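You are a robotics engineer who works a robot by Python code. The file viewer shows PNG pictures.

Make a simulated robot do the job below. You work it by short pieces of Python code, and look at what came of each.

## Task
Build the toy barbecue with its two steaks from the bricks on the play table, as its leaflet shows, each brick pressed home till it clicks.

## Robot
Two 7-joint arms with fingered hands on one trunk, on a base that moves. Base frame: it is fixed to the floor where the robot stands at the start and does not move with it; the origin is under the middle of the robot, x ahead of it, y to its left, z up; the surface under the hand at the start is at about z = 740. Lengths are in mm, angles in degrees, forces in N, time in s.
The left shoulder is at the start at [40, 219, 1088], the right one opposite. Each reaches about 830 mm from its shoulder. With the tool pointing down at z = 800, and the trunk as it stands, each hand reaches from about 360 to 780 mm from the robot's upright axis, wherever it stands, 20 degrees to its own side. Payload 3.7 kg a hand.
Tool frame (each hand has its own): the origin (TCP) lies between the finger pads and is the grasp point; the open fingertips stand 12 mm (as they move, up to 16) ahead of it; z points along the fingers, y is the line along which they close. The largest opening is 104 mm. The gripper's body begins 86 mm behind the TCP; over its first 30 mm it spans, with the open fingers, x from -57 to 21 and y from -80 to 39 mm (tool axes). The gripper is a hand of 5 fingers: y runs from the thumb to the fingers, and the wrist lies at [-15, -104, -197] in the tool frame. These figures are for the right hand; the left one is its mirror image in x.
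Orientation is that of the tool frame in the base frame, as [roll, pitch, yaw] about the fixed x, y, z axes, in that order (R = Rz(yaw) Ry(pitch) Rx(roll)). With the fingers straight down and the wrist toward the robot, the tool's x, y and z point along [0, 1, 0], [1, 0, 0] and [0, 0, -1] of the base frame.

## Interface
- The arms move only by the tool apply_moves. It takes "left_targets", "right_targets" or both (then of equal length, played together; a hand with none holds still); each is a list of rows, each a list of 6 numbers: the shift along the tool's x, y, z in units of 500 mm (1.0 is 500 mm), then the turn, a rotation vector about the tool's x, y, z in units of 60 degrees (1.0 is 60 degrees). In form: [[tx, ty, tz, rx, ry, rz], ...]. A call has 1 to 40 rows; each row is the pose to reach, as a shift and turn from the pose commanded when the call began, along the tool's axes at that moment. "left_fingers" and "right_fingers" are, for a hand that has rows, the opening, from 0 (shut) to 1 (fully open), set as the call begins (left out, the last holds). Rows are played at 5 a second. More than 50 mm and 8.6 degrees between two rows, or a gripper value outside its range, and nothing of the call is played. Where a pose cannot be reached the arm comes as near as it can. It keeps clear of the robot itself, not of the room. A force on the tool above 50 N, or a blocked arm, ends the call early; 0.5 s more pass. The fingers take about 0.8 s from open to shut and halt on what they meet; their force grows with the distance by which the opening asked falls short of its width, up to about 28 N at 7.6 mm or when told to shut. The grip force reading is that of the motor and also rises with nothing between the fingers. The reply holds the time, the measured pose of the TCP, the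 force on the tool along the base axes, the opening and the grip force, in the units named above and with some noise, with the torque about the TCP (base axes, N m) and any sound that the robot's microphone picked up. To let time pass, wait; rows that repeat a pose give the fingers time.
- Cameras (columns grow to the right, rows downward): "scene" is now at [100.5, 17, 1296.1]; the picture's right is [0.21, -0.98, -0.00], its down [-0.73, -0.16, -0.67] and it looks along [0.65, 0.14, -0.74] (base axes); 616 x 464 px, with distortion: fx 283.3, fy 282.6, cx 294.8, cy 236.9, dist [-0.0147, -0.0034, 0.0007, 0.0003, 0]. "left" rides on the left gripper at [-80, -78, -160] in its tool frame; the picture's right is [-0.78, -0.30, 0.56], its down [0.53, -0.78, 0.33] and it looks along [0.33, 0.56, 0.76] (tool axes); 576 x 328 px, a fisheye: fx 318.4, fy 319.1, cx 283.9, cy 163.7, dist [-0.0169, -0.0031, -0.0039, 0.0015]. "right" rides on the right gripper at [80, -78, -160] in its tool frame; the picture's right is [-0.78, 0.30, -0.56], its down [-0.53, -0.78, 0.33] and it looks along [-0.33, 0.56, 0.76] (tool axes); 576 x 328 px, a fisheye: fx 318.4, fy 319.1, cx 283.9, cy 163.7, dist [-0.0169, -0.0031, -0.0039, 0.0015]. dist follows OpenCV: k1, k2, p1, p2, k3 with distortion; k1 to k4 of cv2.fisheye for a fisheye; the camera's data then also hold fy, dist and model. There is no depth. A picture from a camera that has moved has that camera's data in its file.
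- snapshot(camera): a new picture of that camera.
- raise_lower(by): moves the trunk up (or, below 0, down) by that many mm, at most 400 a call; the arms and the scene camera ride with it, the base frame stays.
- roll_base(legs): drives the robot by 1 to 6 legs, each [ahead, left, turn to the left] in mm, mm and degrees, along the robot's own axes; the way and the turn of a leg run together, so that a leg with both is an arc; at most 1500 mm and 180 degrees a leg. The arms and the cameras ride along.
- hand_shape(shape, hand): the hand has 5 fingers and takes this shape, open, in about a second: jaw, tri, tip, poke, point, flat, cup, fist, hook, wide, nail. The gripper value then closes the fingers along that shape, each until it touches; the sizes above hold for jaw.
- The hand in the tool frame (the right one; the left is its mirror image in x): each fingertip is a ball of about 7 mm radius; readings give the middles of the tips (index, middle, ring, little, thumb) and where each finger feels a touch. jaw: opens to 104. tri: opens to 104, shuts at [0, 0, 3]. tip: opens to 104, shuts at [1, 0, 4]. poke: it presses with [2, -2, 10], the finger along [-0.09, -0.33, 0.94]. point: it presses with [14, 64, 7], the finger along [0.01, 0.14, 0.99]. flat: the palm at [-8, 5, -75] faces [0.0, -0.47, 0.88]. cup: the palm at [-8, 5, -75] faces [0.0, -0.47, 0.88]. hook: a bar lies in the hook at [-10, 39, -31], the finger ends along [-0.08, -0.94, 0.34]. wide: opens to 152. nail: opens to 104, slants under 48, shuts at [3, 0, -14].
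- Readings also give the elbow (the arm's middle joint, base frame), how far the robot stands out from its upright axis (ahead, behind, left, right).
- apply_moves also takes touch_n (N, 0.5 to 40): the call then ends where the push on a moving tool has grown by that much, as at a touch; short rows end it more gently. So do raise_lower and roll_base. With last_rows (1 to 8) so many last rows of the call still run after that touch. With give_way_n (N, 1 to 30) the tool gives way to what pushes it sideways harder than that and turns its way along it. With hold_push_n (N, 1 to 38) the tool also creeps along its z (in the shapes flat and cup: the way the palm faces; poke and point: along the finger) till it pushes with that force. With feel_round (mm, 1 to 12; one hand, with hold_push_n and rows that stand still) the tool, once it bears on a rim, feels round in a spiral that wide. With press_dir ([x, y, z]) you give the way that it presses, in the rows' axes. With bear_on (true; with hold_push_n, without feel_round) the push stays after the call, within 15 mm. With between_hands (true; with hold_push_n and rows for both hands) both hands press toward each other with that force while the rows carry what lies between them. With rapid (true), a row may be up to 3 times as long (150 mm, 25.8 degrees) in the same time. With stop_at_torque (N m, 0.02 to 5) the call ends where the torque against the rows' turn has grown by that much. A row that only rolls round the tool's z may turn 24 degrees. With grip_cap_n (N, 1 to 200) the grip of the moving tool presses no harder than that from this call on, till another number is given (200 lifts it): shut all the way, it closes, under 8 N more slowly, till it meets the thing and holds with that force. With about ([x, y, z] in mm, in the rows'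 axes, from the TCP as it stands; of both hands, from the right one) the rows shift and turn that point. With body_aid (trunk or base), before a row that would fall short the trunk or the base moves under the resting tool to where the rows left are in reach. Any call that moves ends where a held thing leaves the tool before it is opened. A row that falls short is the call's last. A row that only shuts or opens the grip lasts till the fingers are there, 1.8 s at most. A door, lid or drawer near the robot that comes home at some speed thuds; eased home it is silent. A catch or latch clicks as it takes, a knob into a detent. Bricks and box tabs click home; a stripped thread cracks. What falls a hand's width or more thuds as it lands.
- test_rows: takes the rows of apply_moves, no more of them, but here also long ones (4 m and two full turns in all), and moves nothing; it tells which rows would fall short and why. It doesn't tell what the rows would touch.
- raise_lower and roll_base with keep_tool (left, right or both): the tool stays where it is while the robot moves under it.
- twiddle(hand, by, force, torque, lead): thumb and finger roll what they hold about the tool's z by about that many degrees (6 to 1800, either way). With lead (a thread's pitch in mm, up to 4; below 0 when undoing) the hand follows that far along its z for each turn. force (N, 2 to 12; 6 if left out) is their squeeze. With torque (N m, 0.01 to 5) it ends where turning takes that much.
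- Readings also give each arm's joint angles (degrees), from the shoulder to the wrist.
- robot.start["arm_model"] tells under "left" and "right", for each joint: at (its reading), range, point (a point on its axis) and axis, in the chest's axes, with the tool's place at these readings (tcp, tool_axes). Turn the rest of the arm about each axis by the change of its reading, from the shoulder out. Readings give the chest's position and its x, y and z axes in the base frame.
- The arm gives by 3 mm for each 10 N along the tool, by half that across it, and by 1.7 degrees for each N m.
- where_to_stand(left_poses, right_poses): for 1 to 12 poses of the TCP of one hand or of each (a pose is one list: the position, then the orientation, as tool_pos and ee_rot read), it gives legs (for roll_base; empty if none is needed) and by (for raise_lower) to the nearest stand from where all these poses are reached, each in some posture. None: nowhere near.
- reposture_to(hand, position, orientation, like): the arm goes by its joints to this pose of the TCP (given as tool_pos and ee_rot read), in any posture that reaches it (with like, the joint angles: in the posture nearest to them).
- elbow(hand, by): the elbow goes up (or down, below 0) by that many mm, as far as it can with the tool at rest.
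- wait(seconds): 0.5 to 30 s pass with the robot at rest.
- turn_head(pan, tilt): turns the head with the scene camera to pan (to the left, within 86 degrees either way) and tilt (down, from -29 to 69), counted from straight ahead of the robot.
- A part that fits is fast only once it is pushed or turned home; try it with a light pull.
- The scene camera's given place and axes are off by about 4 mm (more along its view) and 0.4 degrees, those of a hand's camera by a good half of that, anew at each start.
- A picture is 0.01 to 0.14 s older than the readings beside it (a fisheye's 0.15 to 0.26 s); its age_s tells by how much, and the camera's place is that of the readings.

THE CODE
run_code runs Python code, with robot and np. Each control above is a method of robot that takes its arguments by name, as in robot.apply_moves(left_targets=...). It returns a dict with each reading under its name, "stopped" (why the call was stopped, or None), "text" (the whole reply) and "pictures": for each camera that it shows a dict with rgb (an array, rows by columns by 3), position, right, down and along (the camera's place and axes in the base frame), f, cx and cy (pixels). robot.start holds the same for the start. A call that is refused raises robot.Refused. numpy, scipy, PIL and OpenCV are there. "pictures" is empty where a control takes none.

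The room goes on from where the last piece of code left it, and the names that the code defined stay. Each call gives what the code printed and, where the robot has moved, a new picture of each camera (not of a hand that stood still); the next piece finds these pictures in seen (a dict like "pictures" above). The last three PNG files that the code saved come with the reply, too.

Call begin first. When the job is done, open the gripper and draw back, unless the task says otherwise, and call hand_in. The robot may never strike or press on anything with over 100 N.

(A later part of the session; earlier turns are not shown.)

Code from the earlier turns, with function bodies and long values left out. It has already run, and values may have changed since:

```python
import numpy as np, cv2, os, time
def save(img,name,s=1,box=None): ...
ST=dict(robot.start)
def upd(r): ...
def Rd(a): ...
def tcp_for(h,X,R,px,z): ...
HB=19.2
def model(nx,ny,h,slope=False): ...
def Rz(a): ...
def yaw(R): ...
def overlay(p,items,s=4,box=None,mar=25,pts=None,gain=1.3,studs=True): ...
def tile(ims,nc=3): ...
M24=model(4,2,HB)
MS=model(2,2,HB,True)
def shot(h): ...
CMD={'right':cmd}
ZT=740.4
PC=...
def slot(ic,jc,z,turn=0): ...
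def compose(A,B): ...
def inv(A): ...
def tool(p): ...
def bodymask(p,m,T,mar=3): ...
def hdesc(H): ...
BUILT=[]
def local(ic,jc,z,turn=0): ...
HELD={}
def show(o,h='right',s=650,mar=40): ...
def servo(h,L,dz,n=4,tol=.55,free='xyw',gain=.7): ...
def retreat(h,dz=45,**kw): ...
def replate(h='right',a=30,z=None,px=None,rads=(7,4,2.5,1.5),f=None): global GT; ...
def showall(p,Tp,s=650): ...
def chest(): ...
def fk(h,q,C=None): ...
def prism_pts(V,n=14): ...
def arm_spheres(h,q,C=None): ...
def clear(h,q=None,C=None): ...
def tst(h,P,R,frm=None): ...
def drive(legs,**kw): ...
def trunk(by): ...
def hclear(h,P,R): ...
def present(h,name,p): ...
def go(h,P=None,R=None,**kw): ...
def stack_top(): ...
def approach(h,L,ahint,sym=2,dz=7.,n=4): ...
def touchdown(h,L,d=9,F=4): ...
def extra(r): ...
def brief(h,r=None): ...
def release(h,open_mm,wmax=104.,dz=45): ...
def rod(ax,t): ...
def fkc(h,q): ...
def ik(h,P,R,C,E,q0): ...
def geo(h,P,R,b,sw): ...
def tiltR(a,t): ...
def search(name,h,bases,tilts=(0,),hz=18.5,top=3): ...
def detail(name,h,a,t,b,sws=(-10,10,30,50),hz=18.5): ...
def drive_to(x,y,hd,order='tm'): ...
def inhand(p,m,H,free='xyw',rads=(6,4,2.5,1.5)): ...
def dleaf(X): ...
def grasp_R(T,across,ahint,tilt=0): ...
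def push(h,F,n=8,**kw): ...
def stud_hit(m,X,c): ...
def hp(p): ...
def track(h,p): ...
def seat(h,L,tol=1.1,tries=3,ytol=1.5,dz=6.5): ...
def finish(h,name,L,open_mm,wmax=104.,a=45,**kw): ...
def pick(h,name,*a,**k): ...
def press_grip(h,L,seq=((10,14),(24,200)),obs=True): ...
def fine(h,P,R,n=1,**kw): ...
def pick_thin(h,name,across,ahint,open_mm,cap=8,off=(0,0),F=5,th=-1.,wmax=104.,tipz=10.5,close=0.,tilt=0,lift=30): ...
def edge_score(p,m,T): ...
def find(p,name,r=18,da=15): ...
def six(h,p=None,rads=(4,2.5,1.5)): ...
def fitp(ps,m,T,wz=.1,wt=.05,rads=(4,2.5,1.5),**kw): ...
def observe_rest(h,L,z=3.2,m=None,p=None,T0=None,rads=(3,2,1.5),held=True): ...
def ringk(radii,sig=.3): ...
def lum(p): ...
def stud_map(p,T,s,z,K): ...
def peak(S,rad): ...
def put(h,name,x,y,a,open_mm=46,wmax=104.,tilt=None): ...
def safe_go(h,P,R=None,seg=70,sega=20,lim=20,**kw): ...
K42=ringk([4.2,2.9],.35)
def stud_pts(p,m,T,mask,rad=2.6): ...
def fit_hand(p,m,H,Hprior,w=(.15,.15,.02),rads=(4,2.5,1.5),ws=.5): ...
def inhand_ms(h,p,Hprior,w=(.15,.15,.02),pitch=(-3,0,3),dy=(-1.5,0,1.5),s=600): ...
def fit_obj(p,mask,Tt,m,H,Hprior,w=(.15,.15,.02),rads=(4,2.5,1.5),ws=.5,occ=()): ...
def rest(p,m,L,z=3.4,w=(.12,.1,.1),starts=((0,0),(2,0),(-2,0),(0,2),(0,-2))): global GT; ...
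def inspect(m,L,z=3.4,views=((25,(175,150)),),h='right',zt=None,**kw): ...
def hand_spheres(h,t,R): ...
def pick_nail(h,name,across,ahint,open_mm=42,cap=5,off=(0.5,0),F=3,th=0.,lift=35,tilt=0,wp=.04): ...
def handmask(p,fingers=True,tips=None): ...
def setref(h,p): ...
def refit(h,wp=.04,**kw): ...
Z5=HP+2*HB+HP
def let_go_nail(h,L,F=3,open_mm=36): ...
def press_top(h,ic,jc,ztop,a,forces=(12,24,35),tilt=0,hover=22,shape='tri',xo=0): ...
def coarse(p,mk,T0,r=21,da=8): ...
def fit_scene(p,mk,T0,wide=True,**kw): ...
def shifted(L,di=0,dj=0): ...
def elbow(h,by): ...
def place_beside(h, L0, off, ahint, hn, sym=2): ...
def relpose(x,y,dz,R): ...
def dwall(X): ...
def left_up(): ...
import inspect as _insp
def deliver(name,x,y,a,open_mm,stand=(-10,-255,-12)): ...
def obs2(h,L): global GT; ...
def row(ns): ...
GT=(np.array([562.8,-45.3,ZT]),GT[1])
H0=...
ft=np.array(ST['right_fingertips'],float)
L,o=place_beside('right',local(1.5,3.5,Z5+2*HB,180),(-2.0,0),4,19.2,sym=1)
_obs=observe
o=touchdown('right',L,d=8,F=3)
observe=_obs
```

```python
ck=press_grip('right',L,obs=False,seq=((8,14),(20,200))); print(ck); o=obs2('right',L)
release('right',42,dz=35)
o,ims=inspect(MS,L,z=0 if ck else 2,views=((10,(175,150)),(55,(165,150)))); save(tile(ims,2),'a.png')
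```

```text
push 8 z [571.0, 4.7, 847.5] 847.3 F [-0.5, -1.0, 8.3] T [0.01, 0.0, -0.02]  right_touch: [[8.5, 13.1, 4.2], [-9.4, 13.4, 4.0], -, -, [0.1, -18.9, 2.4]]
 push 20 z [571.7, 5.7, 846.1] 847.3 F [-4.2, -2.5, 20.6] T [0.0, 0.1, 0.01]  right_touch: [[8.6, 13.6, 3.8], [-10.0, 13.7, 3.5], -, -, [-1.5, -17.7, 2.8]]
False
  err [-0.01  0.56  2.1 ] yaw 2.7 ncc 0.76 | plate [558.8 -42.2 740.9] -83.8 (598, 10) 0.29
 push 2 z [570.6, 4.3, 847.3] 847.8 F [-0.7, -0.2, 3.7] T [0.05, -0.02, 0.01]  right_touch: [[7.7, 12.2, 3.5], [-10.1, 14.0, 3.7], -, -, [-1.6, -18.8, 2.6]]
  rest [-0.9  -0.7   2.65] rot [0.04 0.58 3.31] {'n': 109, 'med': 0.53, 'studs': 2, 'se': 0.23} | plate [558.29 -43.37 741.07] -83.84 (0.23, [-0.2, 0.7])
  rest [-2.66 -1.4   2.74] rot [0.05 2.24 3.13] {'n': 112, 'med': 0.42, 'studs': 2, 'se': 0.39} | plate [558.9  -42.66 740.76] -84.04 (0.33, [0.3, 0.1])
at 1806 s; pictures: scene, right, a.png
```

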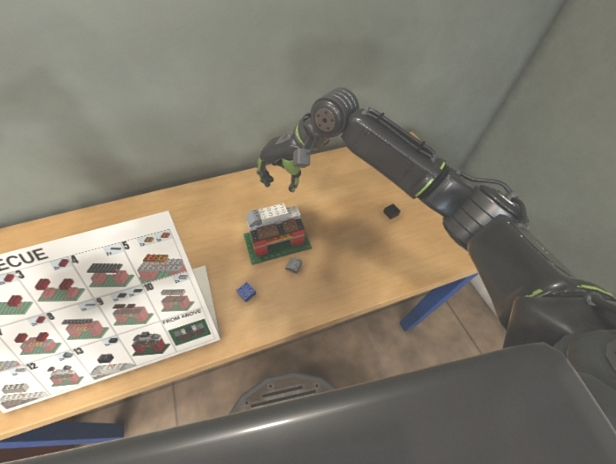

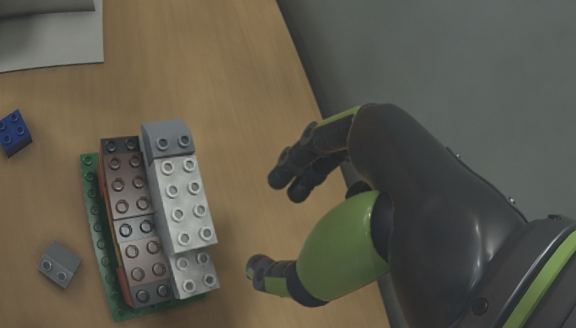

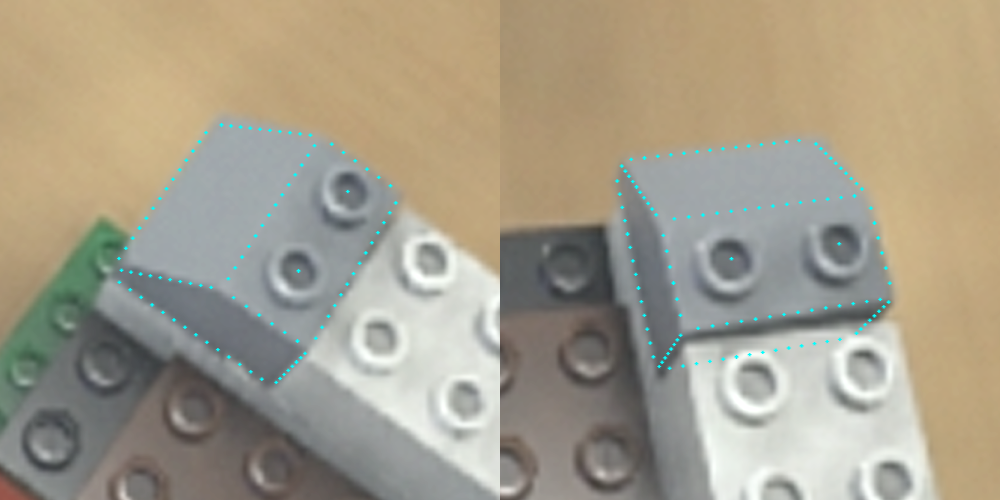

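```python
def views(L,m,vs,dz=42):
    out=[]
    for a,px in vs:
        R=Rd(a); TG=compose(GT,L); go('right',tcp_for('right',TG[0]+[0,0,10],R,px,max(stack_top(),TG[0][2]+m['h'])+dz),R,hold=3,q=True)
        p=shot('right'); Tp,inf2=fit_scene(p,handmask(p)|bodymask(p,m,compose(GT,(L[0]+[0,0,3],L[1])),5),GT,wide=False); out.append((p,Tp))
    return out
VS=views(L,MS,((55,(175,150)),(85,(185,150)),(15,(185,150))))
for p,Tp in VS:
    # studs of the slope against those of the white brick next to it
    Hs=(L[0]+[-1.5,-1,3.4],Rz(3)@L[1]); lum(p)
    res=[]
    for m,H in ((MS,Hs),(M24,BUILT[-1][2])):
        T=compose(Tp,H); q=dict(p,mask=handmask(p)); lum(q)
        for s_ in m['st']:
            k=peak(stud_map(q,T,s_,m['h']+2.9,K42),2.8)
            if k and k[1]>.008: res.append((m is MS,(H[1]@np.r_[s_+k[0],0]+H[0])[:2].round(2).tolist()))
    print(res)
```

```text
[(True, [-41.47, 22.76]), (True, [-40.61, 6.7]), (False, [-24.65, 7.93]), (False, [-24.59, 24.01]), (False, [-8.43, 8.15]), (False, [-8.47, 24.07]), (False, [7.57, 8.21]), (False, [7.55, 24.17]), (False, [23.67, 8.3]), (False, [23.61, 24.36])]
[(True, [-42.26, 22.38]), (True, [-41.22, 6.05]), (False, [-25.13, 7.66]), (False, [-25.22, 23.68]), (False, [-8.93, 7.75]), (False, [-8.99, 23.89]), (False, [7.21, 7.78]), (False, [7.23, 24.08]), (False, [24.58, 7.29]), (False, [24.17, 23.07])]
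[(True, [-41.19, 23.47]), (True, [-40.37, 7.29]), (False, [-24.54, 8.56]), (False, [-24.59, 24.53]), (False, [-8.5, 8.64]), (False, [-8.38, 24.61]), (False, [7.88, 8.81]), (False, [7.78, 24.57]), (False, [24.08, 8.91]), (False, [24.15, 25.11])]
at 1812 s; pictures: scene, right
```

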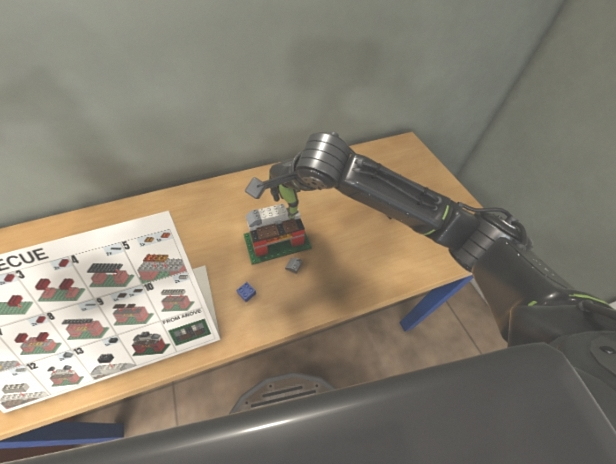

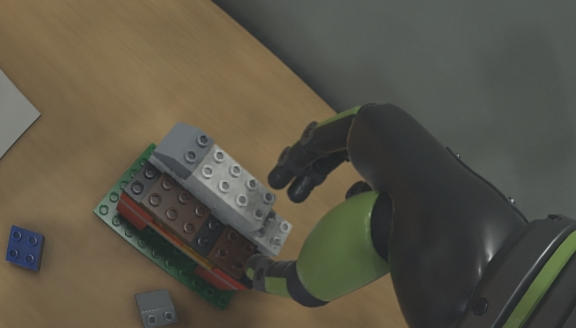

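```python
Tp=VS[-1][1]; GT=(np.r_[Tp[0][:2],ZT],Tp[1]); a=yaw(GT[1])+90
Ls=(L[0]+[-.5,-1.6,3.4],Rz(3)@L[1]); Ts=compose(GT,Ls); R=Rd(a); P=Ts[0]+R@np.array([-4.0,2.0,0])+[0,0,14.2]
go('right',P+[0,0,40],R,f=46/104,hold=2,q=True); fine('right',P+[0,0,26],R)
p=shot('right'); Tp,inf=fit_scene(p,handmask(p)|bodymask(p,MS,Ts,4),GT,wide=False); Ts=compose((np.r_[Tp[0][:2],ZT],Tp[1]),Ls); P=Ts[0]+R@np.array([-4.0,2.0,0])+[0,0,14.2]
e=P-p['tp']; print(e)
r=go('right',CMD['right'][0]+e,step=4,touch_n=3,hold=2); assert not r['stopped']
p=shot('right'); Tp,inf=fit_scene(p,handmask(p)|bodymask(p,MS,Ts,4),GT,wide=False); Ts=compose(Tp,Ls); H=compose(inv(tool(p)),Ts); print(hdesc(H))
go('right',f=0,grip_cap_n=10,hold=4)
go('right',CMD['right'][0]+[0,0,35],step=5,hold=1,q=True); go('right',CMD['right'][0]+[50,-60,0],step=15,hold=3,q=True)
p=shot('right'); H1,inf=inhand(p,MS,(H[0],Rd(0).T@Rz(90))); print(hdesc(H1),inf['n'],inf['med']); HELD['right']=(MS,H1); setref('right',p)
save(overlay(p,[(MS,compose(tool(p),H1))],s=600,mar=15),'a.png')
```

```text
[ -1.21  -0.64 -26.  ]
right t 1815.8 pos [568.8, 2.5, 848.2] rot [-179.9, 0.1, 96.0] F [-0.1, 0.2, 0.8] w 44.3 g 0.1 
('H', array([ 4.11, -1.34, 14.43]), array([-0.11, -0.03,  3.1 ]))
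right t 1817.9 pos [568.9, 2.7, 848.3] rot [-179.9, 0.0, 96.0] F [-0.2, 0.6, 0.5] w 26.7 g 9.3 
    right_touch: [[8.5, 13.5, 3.8], [-9.1, 14.8, 2.5], -, -, [-0.2, -16.8, 2.8]]
('H', array([ 3.28, -1.96, 14.43]), array([0.01, 0.  , 4.54])) 91 0.21
at 1822 s; pictures: scene, right, a.png
```

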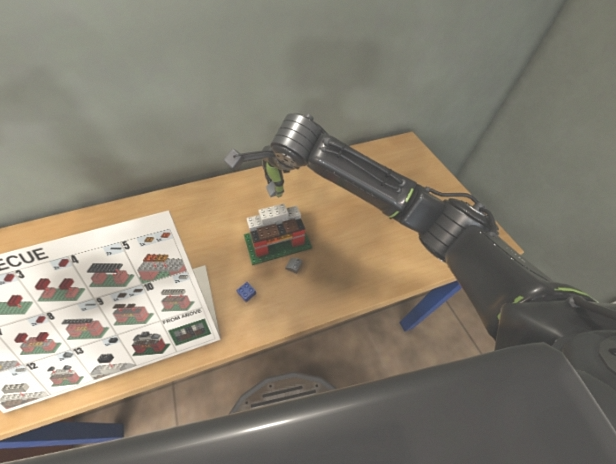

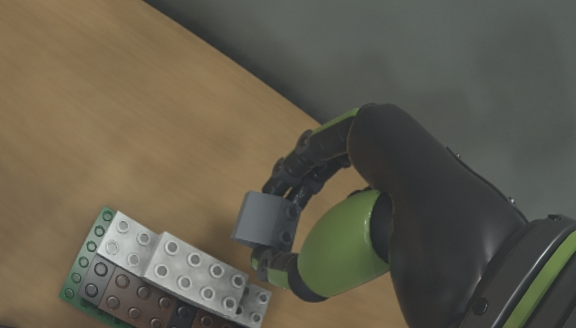

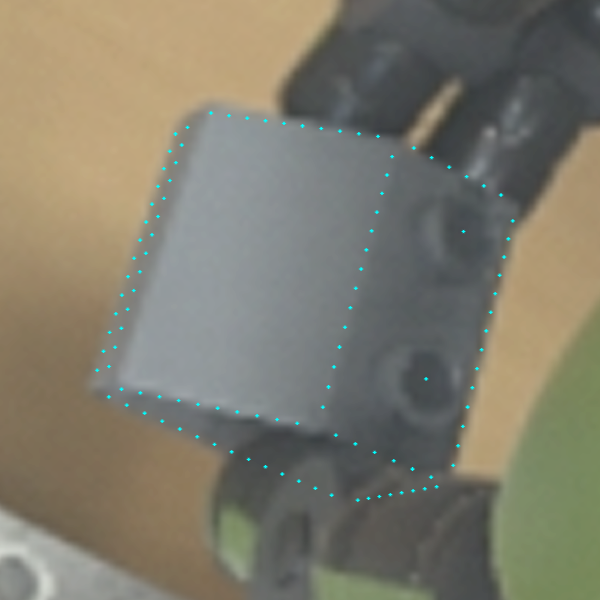

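```python
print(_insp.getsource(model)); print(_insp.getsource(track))
import copy
def slope_lip(l):
    m=copy.deepcopy(MS); m['E']=[tuple((np.array([v[0],v[1],l]) if (k<2 and abs(v[2]-3.07)<.05) else v) for k,v in enumerate(e)) for e in m['E']]; return m
for l in (3.07,4,4.8,5.6,6.4):
    m=slope_lip(l); Hh,s_,inf=fit_obj(p,handmask(p),tool(p),m,H1,H1,(.1,.1,.1))
    print(l,round(s_,1),*hdesc(Hh),inf)
```

```text
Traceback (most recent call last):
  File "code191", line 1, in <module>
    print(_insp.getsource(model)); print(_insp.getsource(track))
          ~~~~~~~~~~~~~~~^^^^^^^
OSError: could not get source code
at 1822 s; pictures: none, as the robot has not moved
```

```python
import copy
def slope_lip(l):
    m=copy.deepcopy(MS); m['E']=[tuple((np.array([v[0],v[1],l]) if (k<2 and abs(v[2]-3.07)<.05) else v) for k,v in enumerate(e)) for e in m['E']]; return m
for pp,Tt,Hs,Hp in [(p,tool(p),H1,H1)]+[(q,Tq,Ls,Ls) for q,Tq in VS]:
    for l in (3.07,4,4.8,5.6,6.4):
        m=slope_lip(l); Hh,s_,inf=fit_obj(pp,handmask(pp),Tt,m,Hs,Hp,(.15,.1,.1))
        print(l,round(s_,1),Hh[0],round(yaw(Hh[1]),1),inf)
    print()
```

```text
3.07 39.5 [ 3.59 -2.81 13.77] -3.7 {'n': 59, 'med': 0.22, 'studs': 1, 'se': 2.19}
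4 40.5 [ 3.57 -2.76 13.82] -3.8 {'n': 66, 'med': 0.26, 'studs': 1, 'se': 2.24}
4.8 41.3 [ 3.4  -2.66 14.01] -4.0 {'n': 81, 'med': 0.35, 'studs': 1, 'se': 2.06}
5.6 48.3 [ 3.46 -2.63 13.95] -4.3 {'n': 82, 'med': 0.27, 'studs': 1, 'se': 2.08}
6.4 52.5 [ 3.55 -2.69 13.83] -4.2 {'n': 82, 'med': 0.15, 'studs': 1, 'se': 2.22}

3.07 81.0 [-49.87  14.32  93.28] -177.2 {'n': 131, 'med': 0.37, 'studs': 2, 'se': 0.3}
4 86.2 [-49.64  14.33  93.23] -177.2 {'n': 132, 'med': 0.31, 'studs': 2, 'se': 0.21}
4.8 89.1 [-49.4   14.34  93.2 ] -177.2 {'n': 130, 'med': 0.25, 'studs': 2, 'se': 0.11}
5.6 92.1 [-49.14  14.36  93.15] -177.0 {'n': 134, 'med': 0.18, 'studs': 2, 'se': 0.06}
6.4 94.2 [-48.91  14.38  93.08] -176.9 {'n': 133, 'med': 0.17, 'studs': 2, 'se': 0.13}

3.07 66.9 [-51.16  14.01  93.33] -177.0 {'n': 115, 'med': 0.56, 'studs': 2, 'se': 0.43}
4 70.8 [-50.76  14.04  93.31] -177.0 {'n': 115, 'med': 0.47, 'studs': 2, 'se': 0.38}
4.8 74.5 [-50.37  14.04  93.33] -177.0 {'n': 115, 'med': 0.36, 'studs': 2, 'se': 0.32}
5.6 79.0 [-50.02  14.04  93.3 ] -177.0 {'n': 116, 'med': 0.25, 'studs': 2, 'se': 0.34}
6.4 82.9 [-49.67  14.02  93.26] -177.1 {'n': 116, 'med': 0.18, 'studs': 2, 'se': 0.41}

3.07 73.1 [-48.93  14.62  93.42] -176.8 {'n': 111, 'med': 0.35, 'studs': 2, 'se': 0.21}
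4 76.7 [-48.91  14.66  93.42] -176.9 {'n': 118, 'med': 0.36, 'studs': 2, 'se': 0.21}
4.8 79.6 [-48.86  14.67  93.42] -176.9 {'n': 116, 'med': 0.27, 'studs': 2, 'se': 0.24}
5.6 85.3 [-48.82  14.67  93.42] -177.0 {'n': 117, 'med': 0.22, 'studs': 2, 'se': 0.27}
6.4 89.1 [-48.78  14.66  93.39] -177.0 {'n': 117, 'med': 0.16, 'studs': 2, 'se': 0.3}
at 1822 s; pictures: none, as the robot has not moved
```

```python
MS=slope_lip(6.4); nn=np.array([12.47,0,15.7]); nn/=np.linalg.norm(nn)
MS['E']=[tuple((nn if (k>=2 and abs(v[0]-.7)<.02 and abs(v[2]-.71)<.02) else v) for k,v in enumerate(e)) for e in MS['E']]
PC['S1'][0]=MS; PC['S2'][0]=MS
p=shot('right'); H1,inf=inhand(p,MS,(np.array([3.5,-2.6,14.0]),H1[1])); print(hdesc(H1),inf['n'],inf['med']); HELD['right']=(MS,H1); setref('right',p)
im=overlay(p,[(MS,compose(tool(p),H1))],s=650,mar=15)
observe=lambda h,L,free='xyw': obs2(h,L)
L,o=place_beside('right',local(1.5,3.5,Z5+2*HB,180),(-2.0,0),4,19.2,sym=1)
def raycorr(o,z=3.4):
    v=np.array(o['p']['position'])-o['Tb'][0]; d=o['d']+v/v[2]*(z-o['d'][2]); return o['Tp'][1].T@d
print(raycorr(o),o['rv']); save(tile([im,show(o)],2),'a.png')
```

```text
('H', array([ 3.39, -2.32, 14.  ]), array([0.01, 0.  , 4.76])) 110 0.13
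target [572.6    4.77 844.  ] [179.99  -0.    91.53] (29, 219)
  err [ 0.72  3.43 28.11] yaw 0.5 ncc 0.82 | plate [556.7 -43.8 740.9] -83.8 (611, 7) 0.23
  err [ 0.19 -0.19 23.98] yaw 0.3 ncc 0.85 | plate [555.9 -44.4 741.1] -83.9 (643, 6) 0.27
  err [ 0.15 -0.57 21.7 ] yaw 0.1 ncc 0.84 | plate [556.6 -43.1 741. ] -83.7 (637, 7) 0.26
  err [-0.27  0.11 21.8 ] yaw 0.4 ncc 0.71 | plate [556.6 -43.1 741. ] -83.7 (632, 7) 0.27
  err [-2.19  0.82  5.91] yaw 0.7 ncc 0.81 | plate [556.8 -42.7 741. ] -83.6 (587, 10) 0.23
  err [-1.85  1.35  5.68] yaw -0.2 ncc 0.83 | plate [556.3 -44.2 741. ] -83.7 (570, 8) 0.24
  err [-0.86  1.5   4.29] yaw -0.9 ncc 0.77 | plate [554.1 -45.4 741. ] -83.5 (588, 7) 0.23
  err [-0.26  1.48  6.86] yaw -0.5 ncc 0.70 | plate [552.5 -45.6 741.1] -83.3 (567, 7) 0.23
right t 1833.3 pos [567.4, 1.8, 847.1] rot [180.0, -0.1, 91.0] F [0.2, 0.6, 0.6] w 27.1 g 7.9 TOUCH
    right_touch: [[9.6, 13.5, 3.3], [-8.9, 15.7, 4.3], -, -, [0.1, -16.9, 2.9]]
  err [-1.08  1.27  3.42] yaw -0.8 ncc 0.82 | plate [554.5 -45.7 741. ] -83.3 (601, 7) 0.26
[-1.07  1.28  3.4 ] [ 0.13 -0.12 -0.82]
at 1833 s; pictures: scene, right, a.png
```

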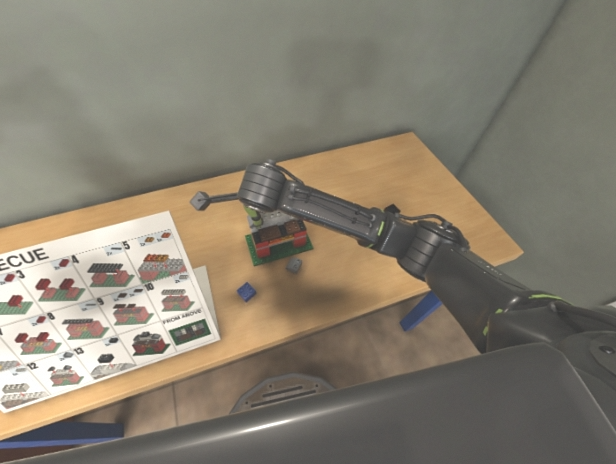

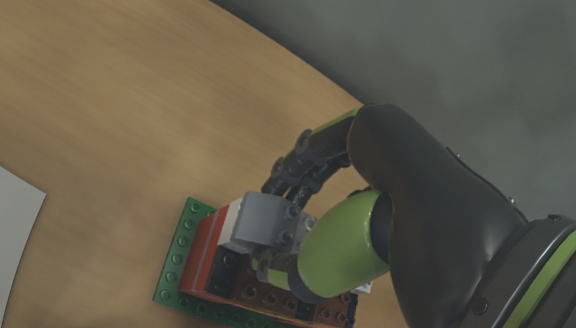

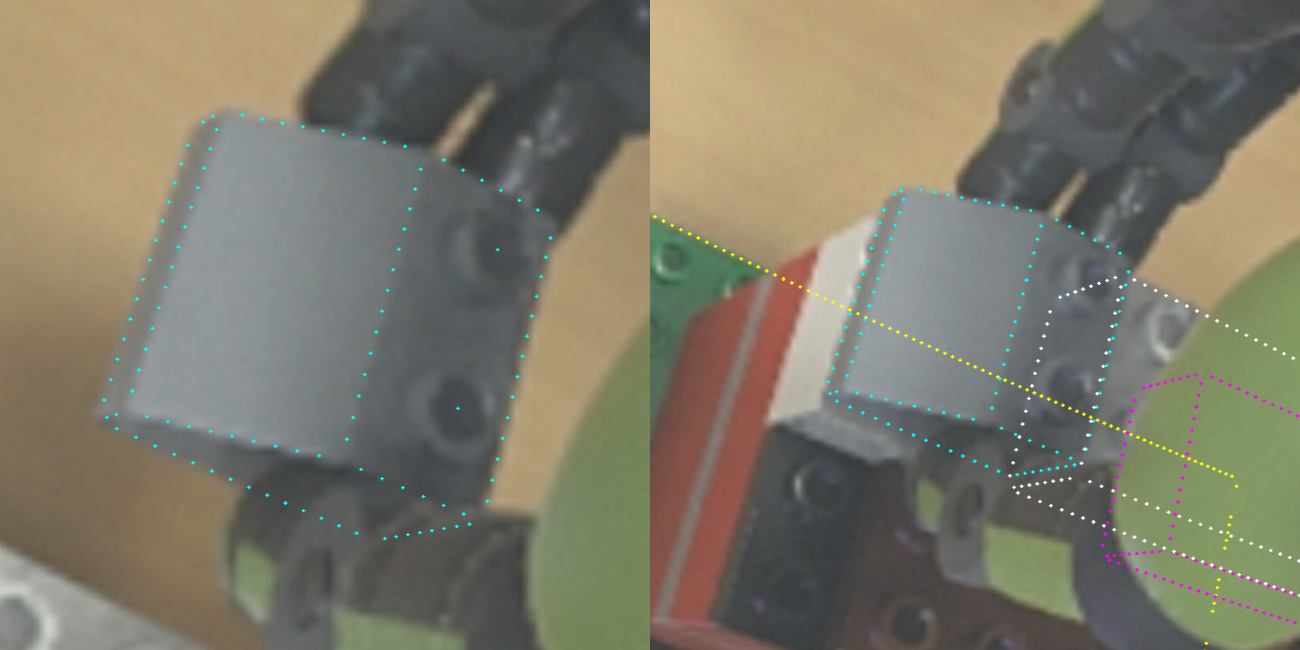

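```python
go('right',f=42/104,hold=4,q=True)
p=shot('right'); o=rest(p,MS,L,3.4); H=compose(inv(tool(p)),o['Tb']); print(hdesc(H))
R=Rd(yaw(o['Tb'][1])-90+0); print(yaw(o['Tb'][1]),yaw(CMD['right'][1]),yaw(p['tR']))
want=np.array([-0.3,-1.8,13.2]); e=p['tR']@(H[0]-want); print(e)
dR=Rz(float(np.clip(yaw(o['Tb'][1])-yaw(p['tR']),-6,6)))
go('right',CMD['right'][0]+e,dR@CMD['right'][1],step=2,hold=3,q=True)
p=shot('right'); o=rest(p,MS,L,3.4); H=compose(inv(tool(p)),o['Tb']); print(hdesc(H))
save(overlay(p,[(MS,o['Tb'])],s=600,mar=25),'a.png')
```

```text
coarse shift [3. 0.] 2.5
  rest [-1.44  0.74  4.1 ] rot [ 0.07  0.28 -1.27] {'n': 120, 'med': 0.22, 'studs': 1, 'se': 0.52} | plate [554.86 -45.7  740.77] -82.93 (0.29, [1.5, 0.1])
('H', array([ 3.8 , -2.71, 13.44]), array([ 0.09, -0.15,  4.82]))
95.79375990941696 90.98952987008612 90.9750652255487
[-0.98  4.08 -0.23]
  rest [-1.38  1.01  4.06] rot [ 0.28  0.35 -0.82] {'n': 101, 'med': 0.27, 'studs': 2, 'se': 1.81} | plate [553.62 -45.97 741.04] -83.02 (0.26, [1.4, 0.1])
('H', array([-0.51, -1.39, 14.07]), array([-0.19, -0.32,  0.14]))
at 1836 s; pictures: scene, right, a.png
```

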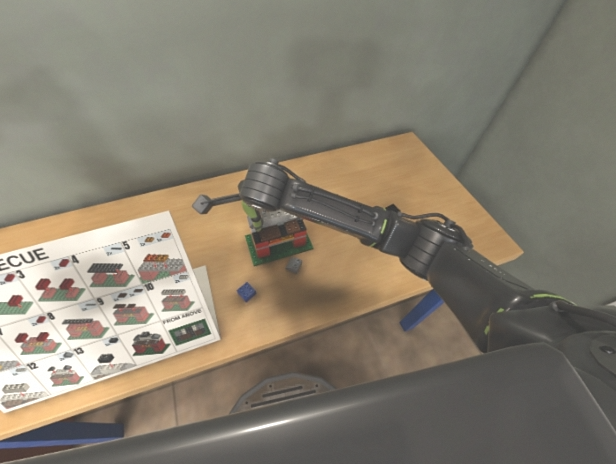

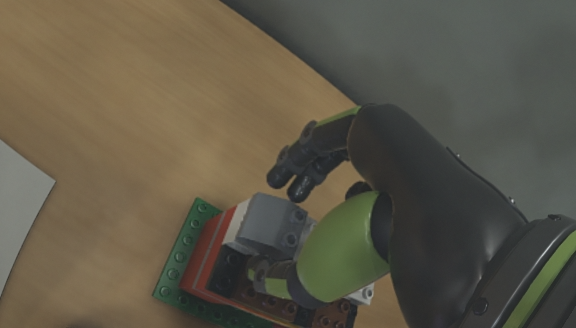

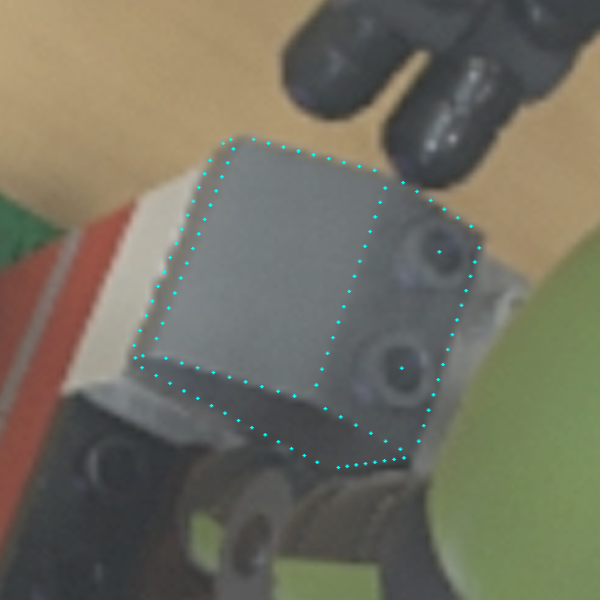

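```python
go('right',CMD['right'][0]+[0,0,-1.5],step=2,hold=2,q=True)
p=shot('right'); o=rest(p,MS,L,3.4,w=(.4,.15,.15)); H=compose(inv(tool(p)),o['Tb']); print(hdesc(H))
go('right',f=0,grip_cap_n=10,hold=4)
go('right',CMD['right'][0]+[0,0,3],step=2,hold=3,q=True)
p=shot('right'); H1,inf=inhand(p,MS,H,rads=(4,2.5,1.5)); print(hdesc(H1),inf['n'],inf['med']); HELD['right']=(MS,H1); setref('right',p)
im=overlay(p,[(MS,compose(tool(p),H1))],s=650,mar=15)
o=servo('right',shifted(L,-.4,0),6.0,n=3); o=touchdown('right',L,d=8,F=3)
print(raycorr(o),o['rv']); save(tile([im,show(o)],2),'a.png')
```

```text
coarse shift [ 3.  -1.5] 2.5
  rest [-1.24  1.31  3.46] rot [ 0.2   0.12 -1.01] {'n': 102, 'med': 0.32, 'studs': 1, 'se': 1.28} | plate [554.05 -46.84 740.99] -82.85 (0.26, [1.5, -0.3])
('H', array([-0.39, -1.23, 12.43]), array([-0.22, -0.12,  0.07]))
right t 1838.9 pos [567.1, 4.6, 847.6] rot [-180.0, 0.0, 96.0] F [0.9, -0.9, -0.4] w 28.7 g 10.2 
    right_touch: [[8.7, 14.4, 4.2], [-8.5, 13.7, 2.6], -, -, [0.6, -17.3, 3.3]]
('H', array([-0.83, -1.6 , 12.43]), array([-0.22, -0.12,  1.54])) 83 0.1
  err [-0.12  1.5   6.14] yaw 0.5 ncc 1.00 | plate [553.  -46.1 740.8] -82.9 (567, 12) 0.26
  err [-0.42 -0.05  5.59] yaw 0.1 ncc 0.99 | plate [554.6 -46.1 740.6] -82.9 (579, 12) 0.23
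right t 1842.6 pos [566.1, 3.9, 846.2] rot [-179.9, 0.1, 95.4] F [0.3, 0.8, 0.5] w 28.6 g 10.3 TOUCH
    right_touch: [[8.3, 14.0, 4.2], [-9.8, 14.1, 2.8], -, -, [-0.1, -17.0, 3.6]]
  err [-0.47  1.    2.12] yaw 0.1 ncc 0.90 | plate [553.2 -45.9 740.7] -82.8 (556, 7) 0.24
[-1.09  0.46  3.4 ] [ 0.03 -0.18  0.15]
at 1843 s; pictures: scene, right, a.png
```

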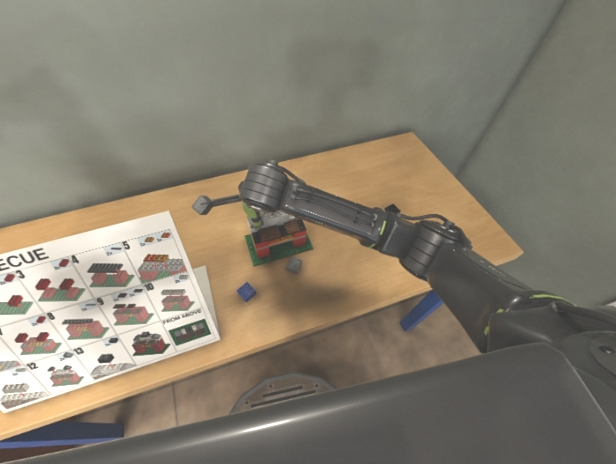

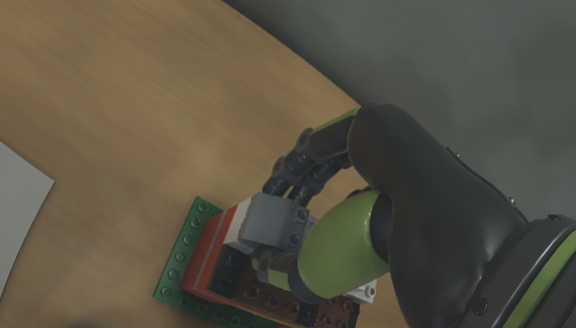

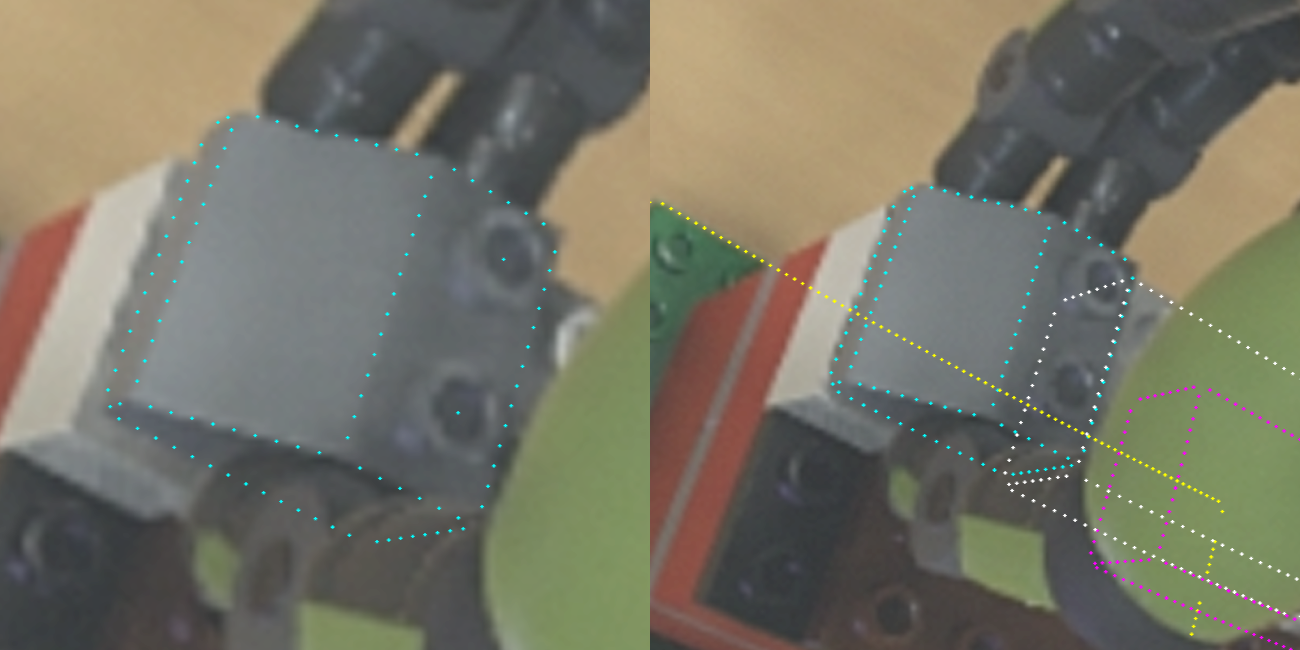

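```python
ck=press_grip('right',L,obs=False,seq=((8,14),(18,200))); print(ck); o=obs2('right',L)
release('right',42,dz=35)
o,ims=inspect(MS,L,z=0 if ck else 2,views=((10,(175,150)),(55,(165,150)))); save(tile(ims,2),'a.png')
```

```text
push 8 z [565.9, 5.2, 844.0] 844.6 F [-0.8, -0.4, 7.8] T [-0.01, 0.01, -0.03]  right_touch: [[8.1, 14.2, 3.7], [-7.8, 13.9, 3.6], -, -, [-1.0, -18.5, 3.3]]
 push 18 z [566.1, 5.4, 840.2] 839.7 F [-3.1, -3.7, 17.9] T [0.03, 0.03, -0.02]  right_touch: [[8.9, 14.4, 4.1], [-8.7, 13.0, 3.2], -, -, [-1.6, -18.0, 1.6]] | heard: click
True
  err [ 1.65  1.87 -3.25] yaw 1.5 ncc 0.83 | plate [554.5 -45.7 740.9] -82.7 (554, 11) 0.23
 push 2 z [566.7, 5.6, 841.0] 840.5 F [-0.4, -0.9, 1.3] T [0.03, -0.05, -0.05]  right_touch: [[10.1, 14.7, 3.9], [-9.6, 13.5, 3.3], -, -, [-1.2, -17.0, 2.4]]
  rest [-0.17 -0.09  0.43] rot [-0.    0.48  0.15] {'n': 117, 'med': 0.19, 'studs': 2, 'se': 0.64} | plate [553.32 -44.89 740.75] -82.63 (0.26, [-0.0, 0.7])
  rest [-0.44 -0.21  0.19] rot [0.22 0.19 0.08] {'n': 102, 'med': 0.16, 'studs': 2, 'se': 0.47} | plate [554.73 -46.06 740.78] -82.92 (0.3, [0.5, 0.0])
at 1855 s; pictures: scene, right, a.png
```

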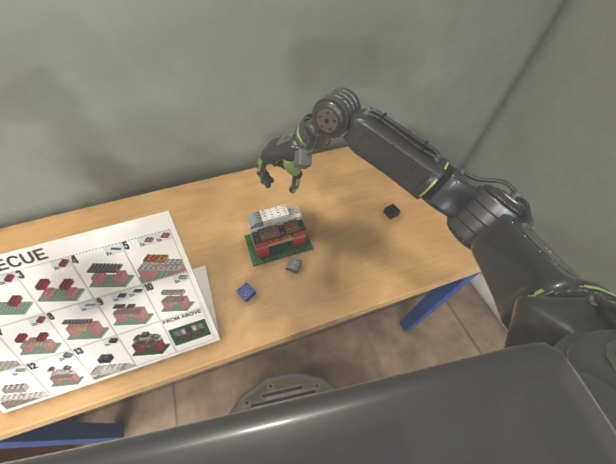

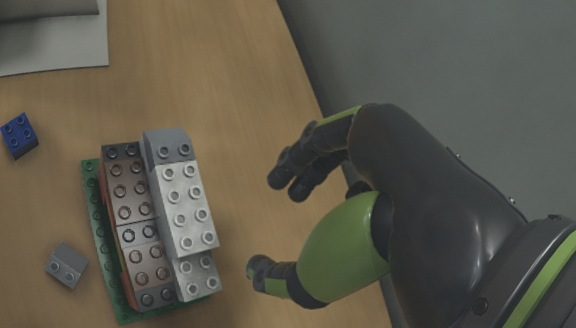

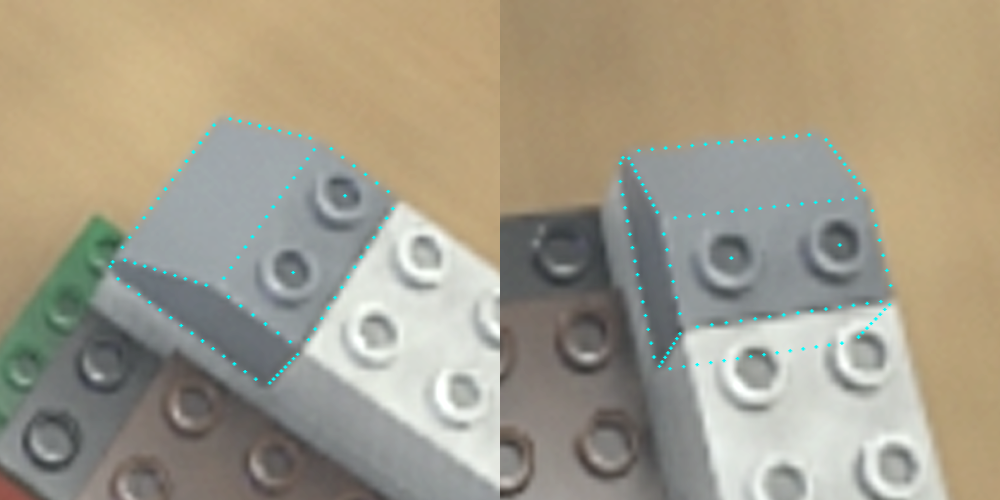

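```python
BUILT.append(('S1',MS,L))
def slide(d,ic=4.5,jc=3.5,z=Z5+2*HB+13.5,open_mm=48,cap=10,turn=0):
    global GT
    a=yaw(GT[1])+90; R=Rd(a); X=slot(ic,jc,z)[0]+R@np.array([0,1.8,0])+[0,0,3]
    zs=max(stack_top()+30,X[2]+30)
    if CMD['right'][0][2]<zs: go('right',np.r_[CMD['right'][0][:2],zs],q=True)
    go('right',np.r_[X[:2],zs],R,f=open_mm/104,hold=3,q=True)
    p=shot('right'); Tp,inf=fit_scene(p,handmask(p),GT,wide=False); GT=(np.r_[Tp[0][:2],ZT],Tp[1]); X=slot(ic,jc,z)[0]+R@np.array([0,1.8,0])+[0,0,3]
    r=go('right',CMD['right'][0]+(X-p['tp']),step=5,touch_n=3,hold=2,q=True); assert not r['stopped']
    go('right',f=0,grip_cap_n=cap,hold=4)
    r=go('right',CMD['right'][0]+np.r_[d,0.3],Rz(turn)@CMD['right'][1],step=3,hold=2,touch_n=6)
    go('right',f=open_mm/104,hold=4,q=True); retreat('right',45,q=True)
    GT=(GT[0]+np.r_[d,0],Rz(turn)@GT[1]); return replate(a=20)
p,Tp=slide(np.array([62.,50.])); save(showall(p,Tp),'a.png')
```

```text
right t 1861.6 pos [572.4, -44.7, 845.6] rot [179.9, 0.0, 97.3] F [1.1, -0.4, -0.6] w 26.5 g 10.3 
    right_touch: [[8.8, 13.7, 4.2], [-8.2, 14.2, 4.0], -, -, [-0.5, -17.5, 3.1]]
right t 1867.8 pos [633.5, 5.4, 845.3] rot [179.9, 0.0, 97.3] F [-0.1, -0.4, -2.0] w 26.4 g 9.7 
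    right_touch: [[8.5, 13.7, 4.0], [-9.5, 13.9, 3.5], -, -, [-0.2, -17.1, 3.3]]
plate [614.26   4.65 740.49] -82.43 {'n': (1270, 25), 'med': (0.24, [0.0, 0.7])} shift [-1.77  0.65]
at 1873 s; pictures: scene, right, a.png
```

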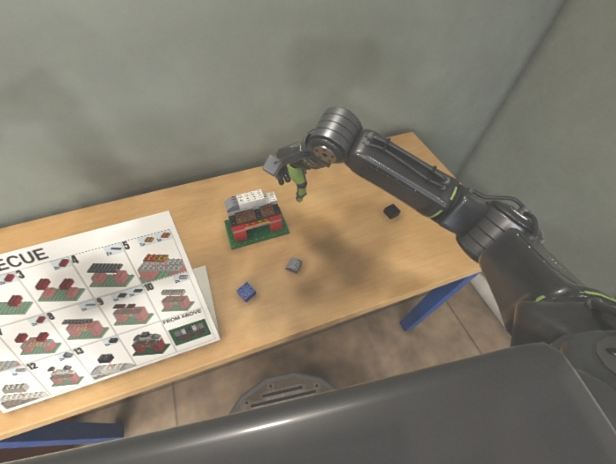

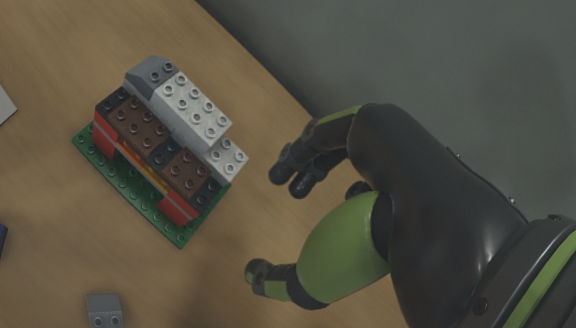

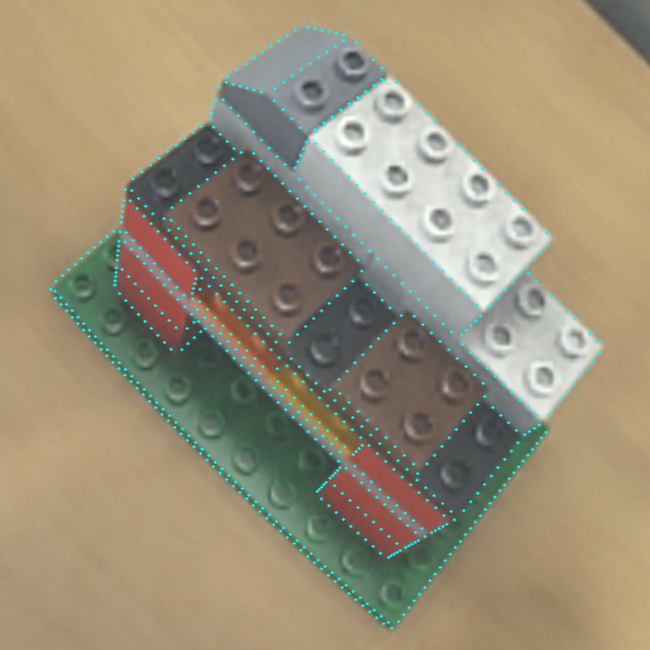

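```python
R=Rd(45); P=tcp_for('right',PC['S2'][1][0],R,(205,160),880); safe_go('right',[P[0],P[1],900],R)
p=shot('right'); save(find(p,'S2',r=12,da=15),'a.png')
a=yaw(PC['S2'][1][1])+90
for b in [(150,-215,40,1170),(120,-215,35,1170),(100,-200,30,1170),(110,-260,45,1170)]: detail('S2','right',a,0,b,sws=(10,35),hz=14)
```

```text
safe_go 197 wall 361 [39, 60, -46, 131, 61, -67, 15]
find S2 [479.83 -71.8  740.4 ] 52.9 0.43 128 0.07
S2 right 142.93182099712487 0 (150, -215, 40, 1170) hand (151, 245)
  sw 10 arm 235 d 407 E [ 628. -378. 1084.] [  70.   45. -107.  104.  102.  -39.  -59.] 0.0
  sw 35 arm 225 d 407 E [ 638. -317. 1161.] [  91.   35. -137.  104.  133.  -20.  -78.] 0.0
S2 right 142.93182099712487 0 (120, -215, 35, 1170) hand (151, 245)
  sw 10 arm 235 d 443 E [ 586. -384. 1084.] [  72.   39. -106.   95.  111.  -44.  -70.] 0.0
  sw 35 arm 235 d 443 E [ 595. -330. 1158.] [  90.   30. -135.   95.  143.  -28.  -89.] 0.0
S2 right 142.93182099712487 0 (100, -200, 30, 1170) hand (151, 245)
  sw 10 arm 235 d 465 E [ 551. -384. 1084.] [  72.   35. -106.   89.  115.  -48.  -77.] 0.0
  sw 35 arm 235 d 465 E [ 561. -335. 1154.] [  89.   26. -134.   89.  -33.   34.   85.] 0.0
S2 right 142.93182099712487 0 (110, -260, 45, 1170) hand (151, 245)
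  sw 10 arm 235 d 442 E [ 601. -383. 1084.] [  70.   45. -103.   95.  109.  -42.  -66.] 0.0
  sw 35 arm 235 d 442 E [ 607. -328. 1158.] [  90.   37. -135.   95.  143.  -26.  -86.] 0.0
at 1876 s; pictures: scene, right, a.png
```

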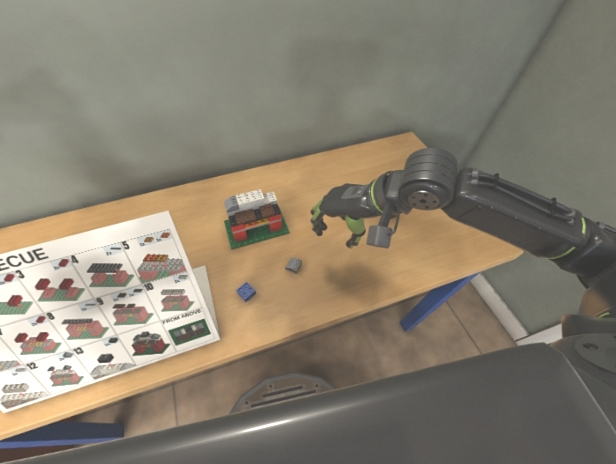

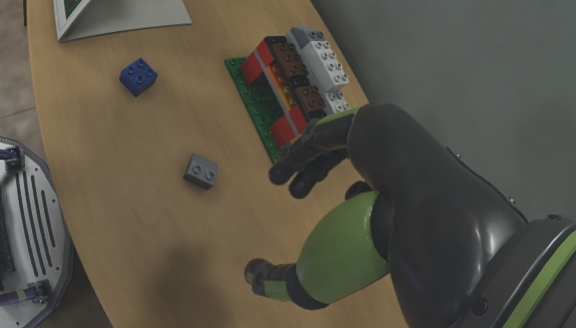

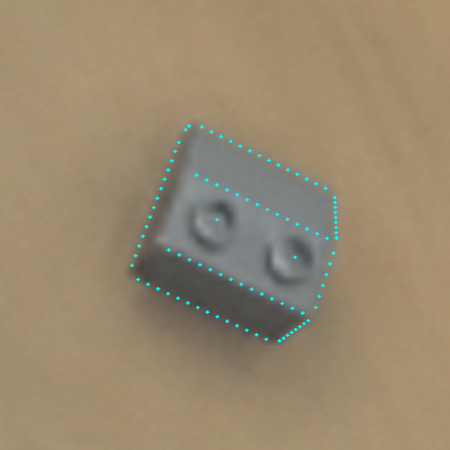

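```python
safe_go('right',[490,-170,935],Rd(60))
drive_to(135,-230,42,order='mt'); upd(robot.turn_head(pan=-15,tilt=58)); print(CMD['right'][0],yaw(CMD['right'][1])-90,ST['right_joint angles'])
safe_go('right',[500,-95,900],Rd(143),f=46/104); safe_go('right',[490,-85,830])
print(ST['right_elbow']); p=shot('right'); save(find(p,'S2',r=9,da=10),'a.png')
```

```text
safe_go 261 wall 318 [48, 57, -45, 116, 82, -71, -13]
drive clearance leaflet [274 186] wall [399 210]
base [133.6, -231.0, 42.1] t 1881.0 None 
[580.31 -78.4  937.67] -258.1350890926345 [48.4, 57.0, -44.5, 115.6, 82.0, -70.6, -12.8]
safe_go 171 wall 232 [46, 51, -49, 115, 95, -80, -48]
safe_go 162 wall 240 [40, 47, -53, 110, 88, -74, -53]
[574.1, -429.8, 1005.5]
find S2 [478.89 -70.03 740.4 ] 52.6 0.35 134 0.09
at 1887 s; pictures: scene, right, left, a.png
```

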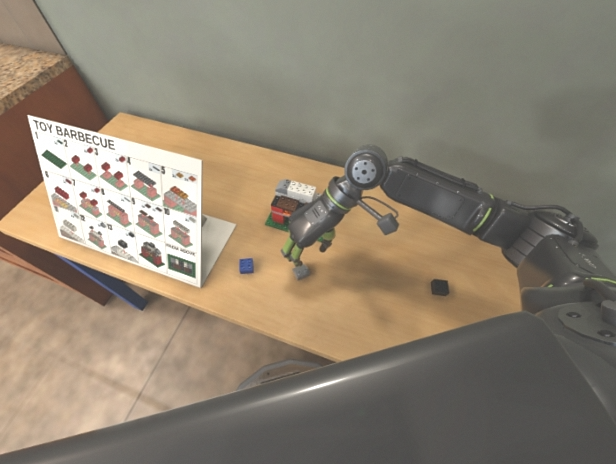

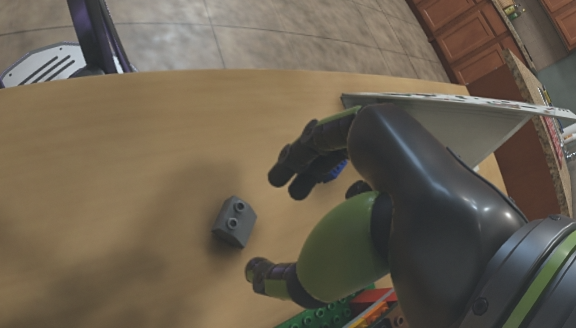

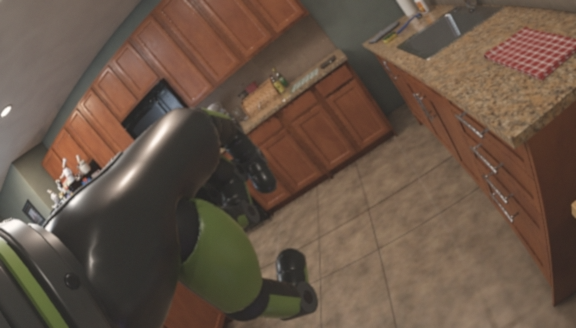

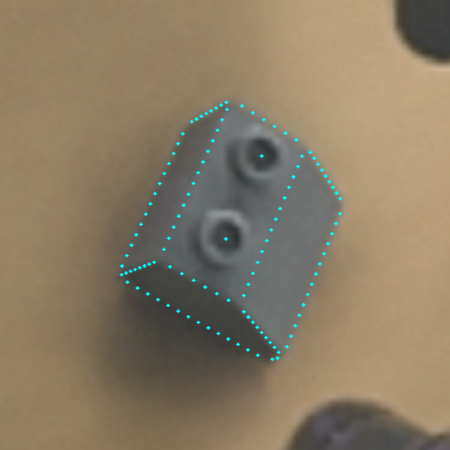

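```python
ok,ims=pick('right','S2','y',143,13.0,46,cap=10,dolook=False,lift=45,off=(0,0))
print(ok,clear('right'),ST['right_elbow'])
save(tile(ims),'a.png')
```

```text
grasp [478.89 -70.03 753.4 ] 142.6 clear (149, 246)
safe_go 150 wall 249 [37, 43, -56, 105, 83, -70, -56]
  seen S2 [-0.03 -1.12  0.  ] -0.1 135 161 0.07
  seen S2 [0.13 0.12 0.  ] 0.1 126 161 0.07
right t 1891.8 pos [478.4, -68.7, 754.4] rot [-180.0, 0.1, -127.4] F [0.0, 0.5, 0.3] w 27.9 g 10.0 
    right_touch: [[10.1, 14.2, 3.8], [-9.0, 14.8, 2.7], -, -, [0.1, -16.5, 3.5]]
right t 1893.4 pos [479.4, -71.1, 797.1] rot [-180.0, 0.1, -127.4] F [0.4, 0.5, -0.1] w 27.9 g 10.1 
    right_touch: [[9.7, 15.2, 4.2], [-9.4, 15.4, 3.3], -, -, [-0.3, -16.4, 3.2]]
[754.2 754.2 754.4 753.4] H [-0.51 -1.28 13.63] [  0.16  -0.02 179.91] 106 0.1
True (148, 24, 248) [565.8, -418.6, 984.2]
at 1893 s; pictures: scene, right, a.png
```

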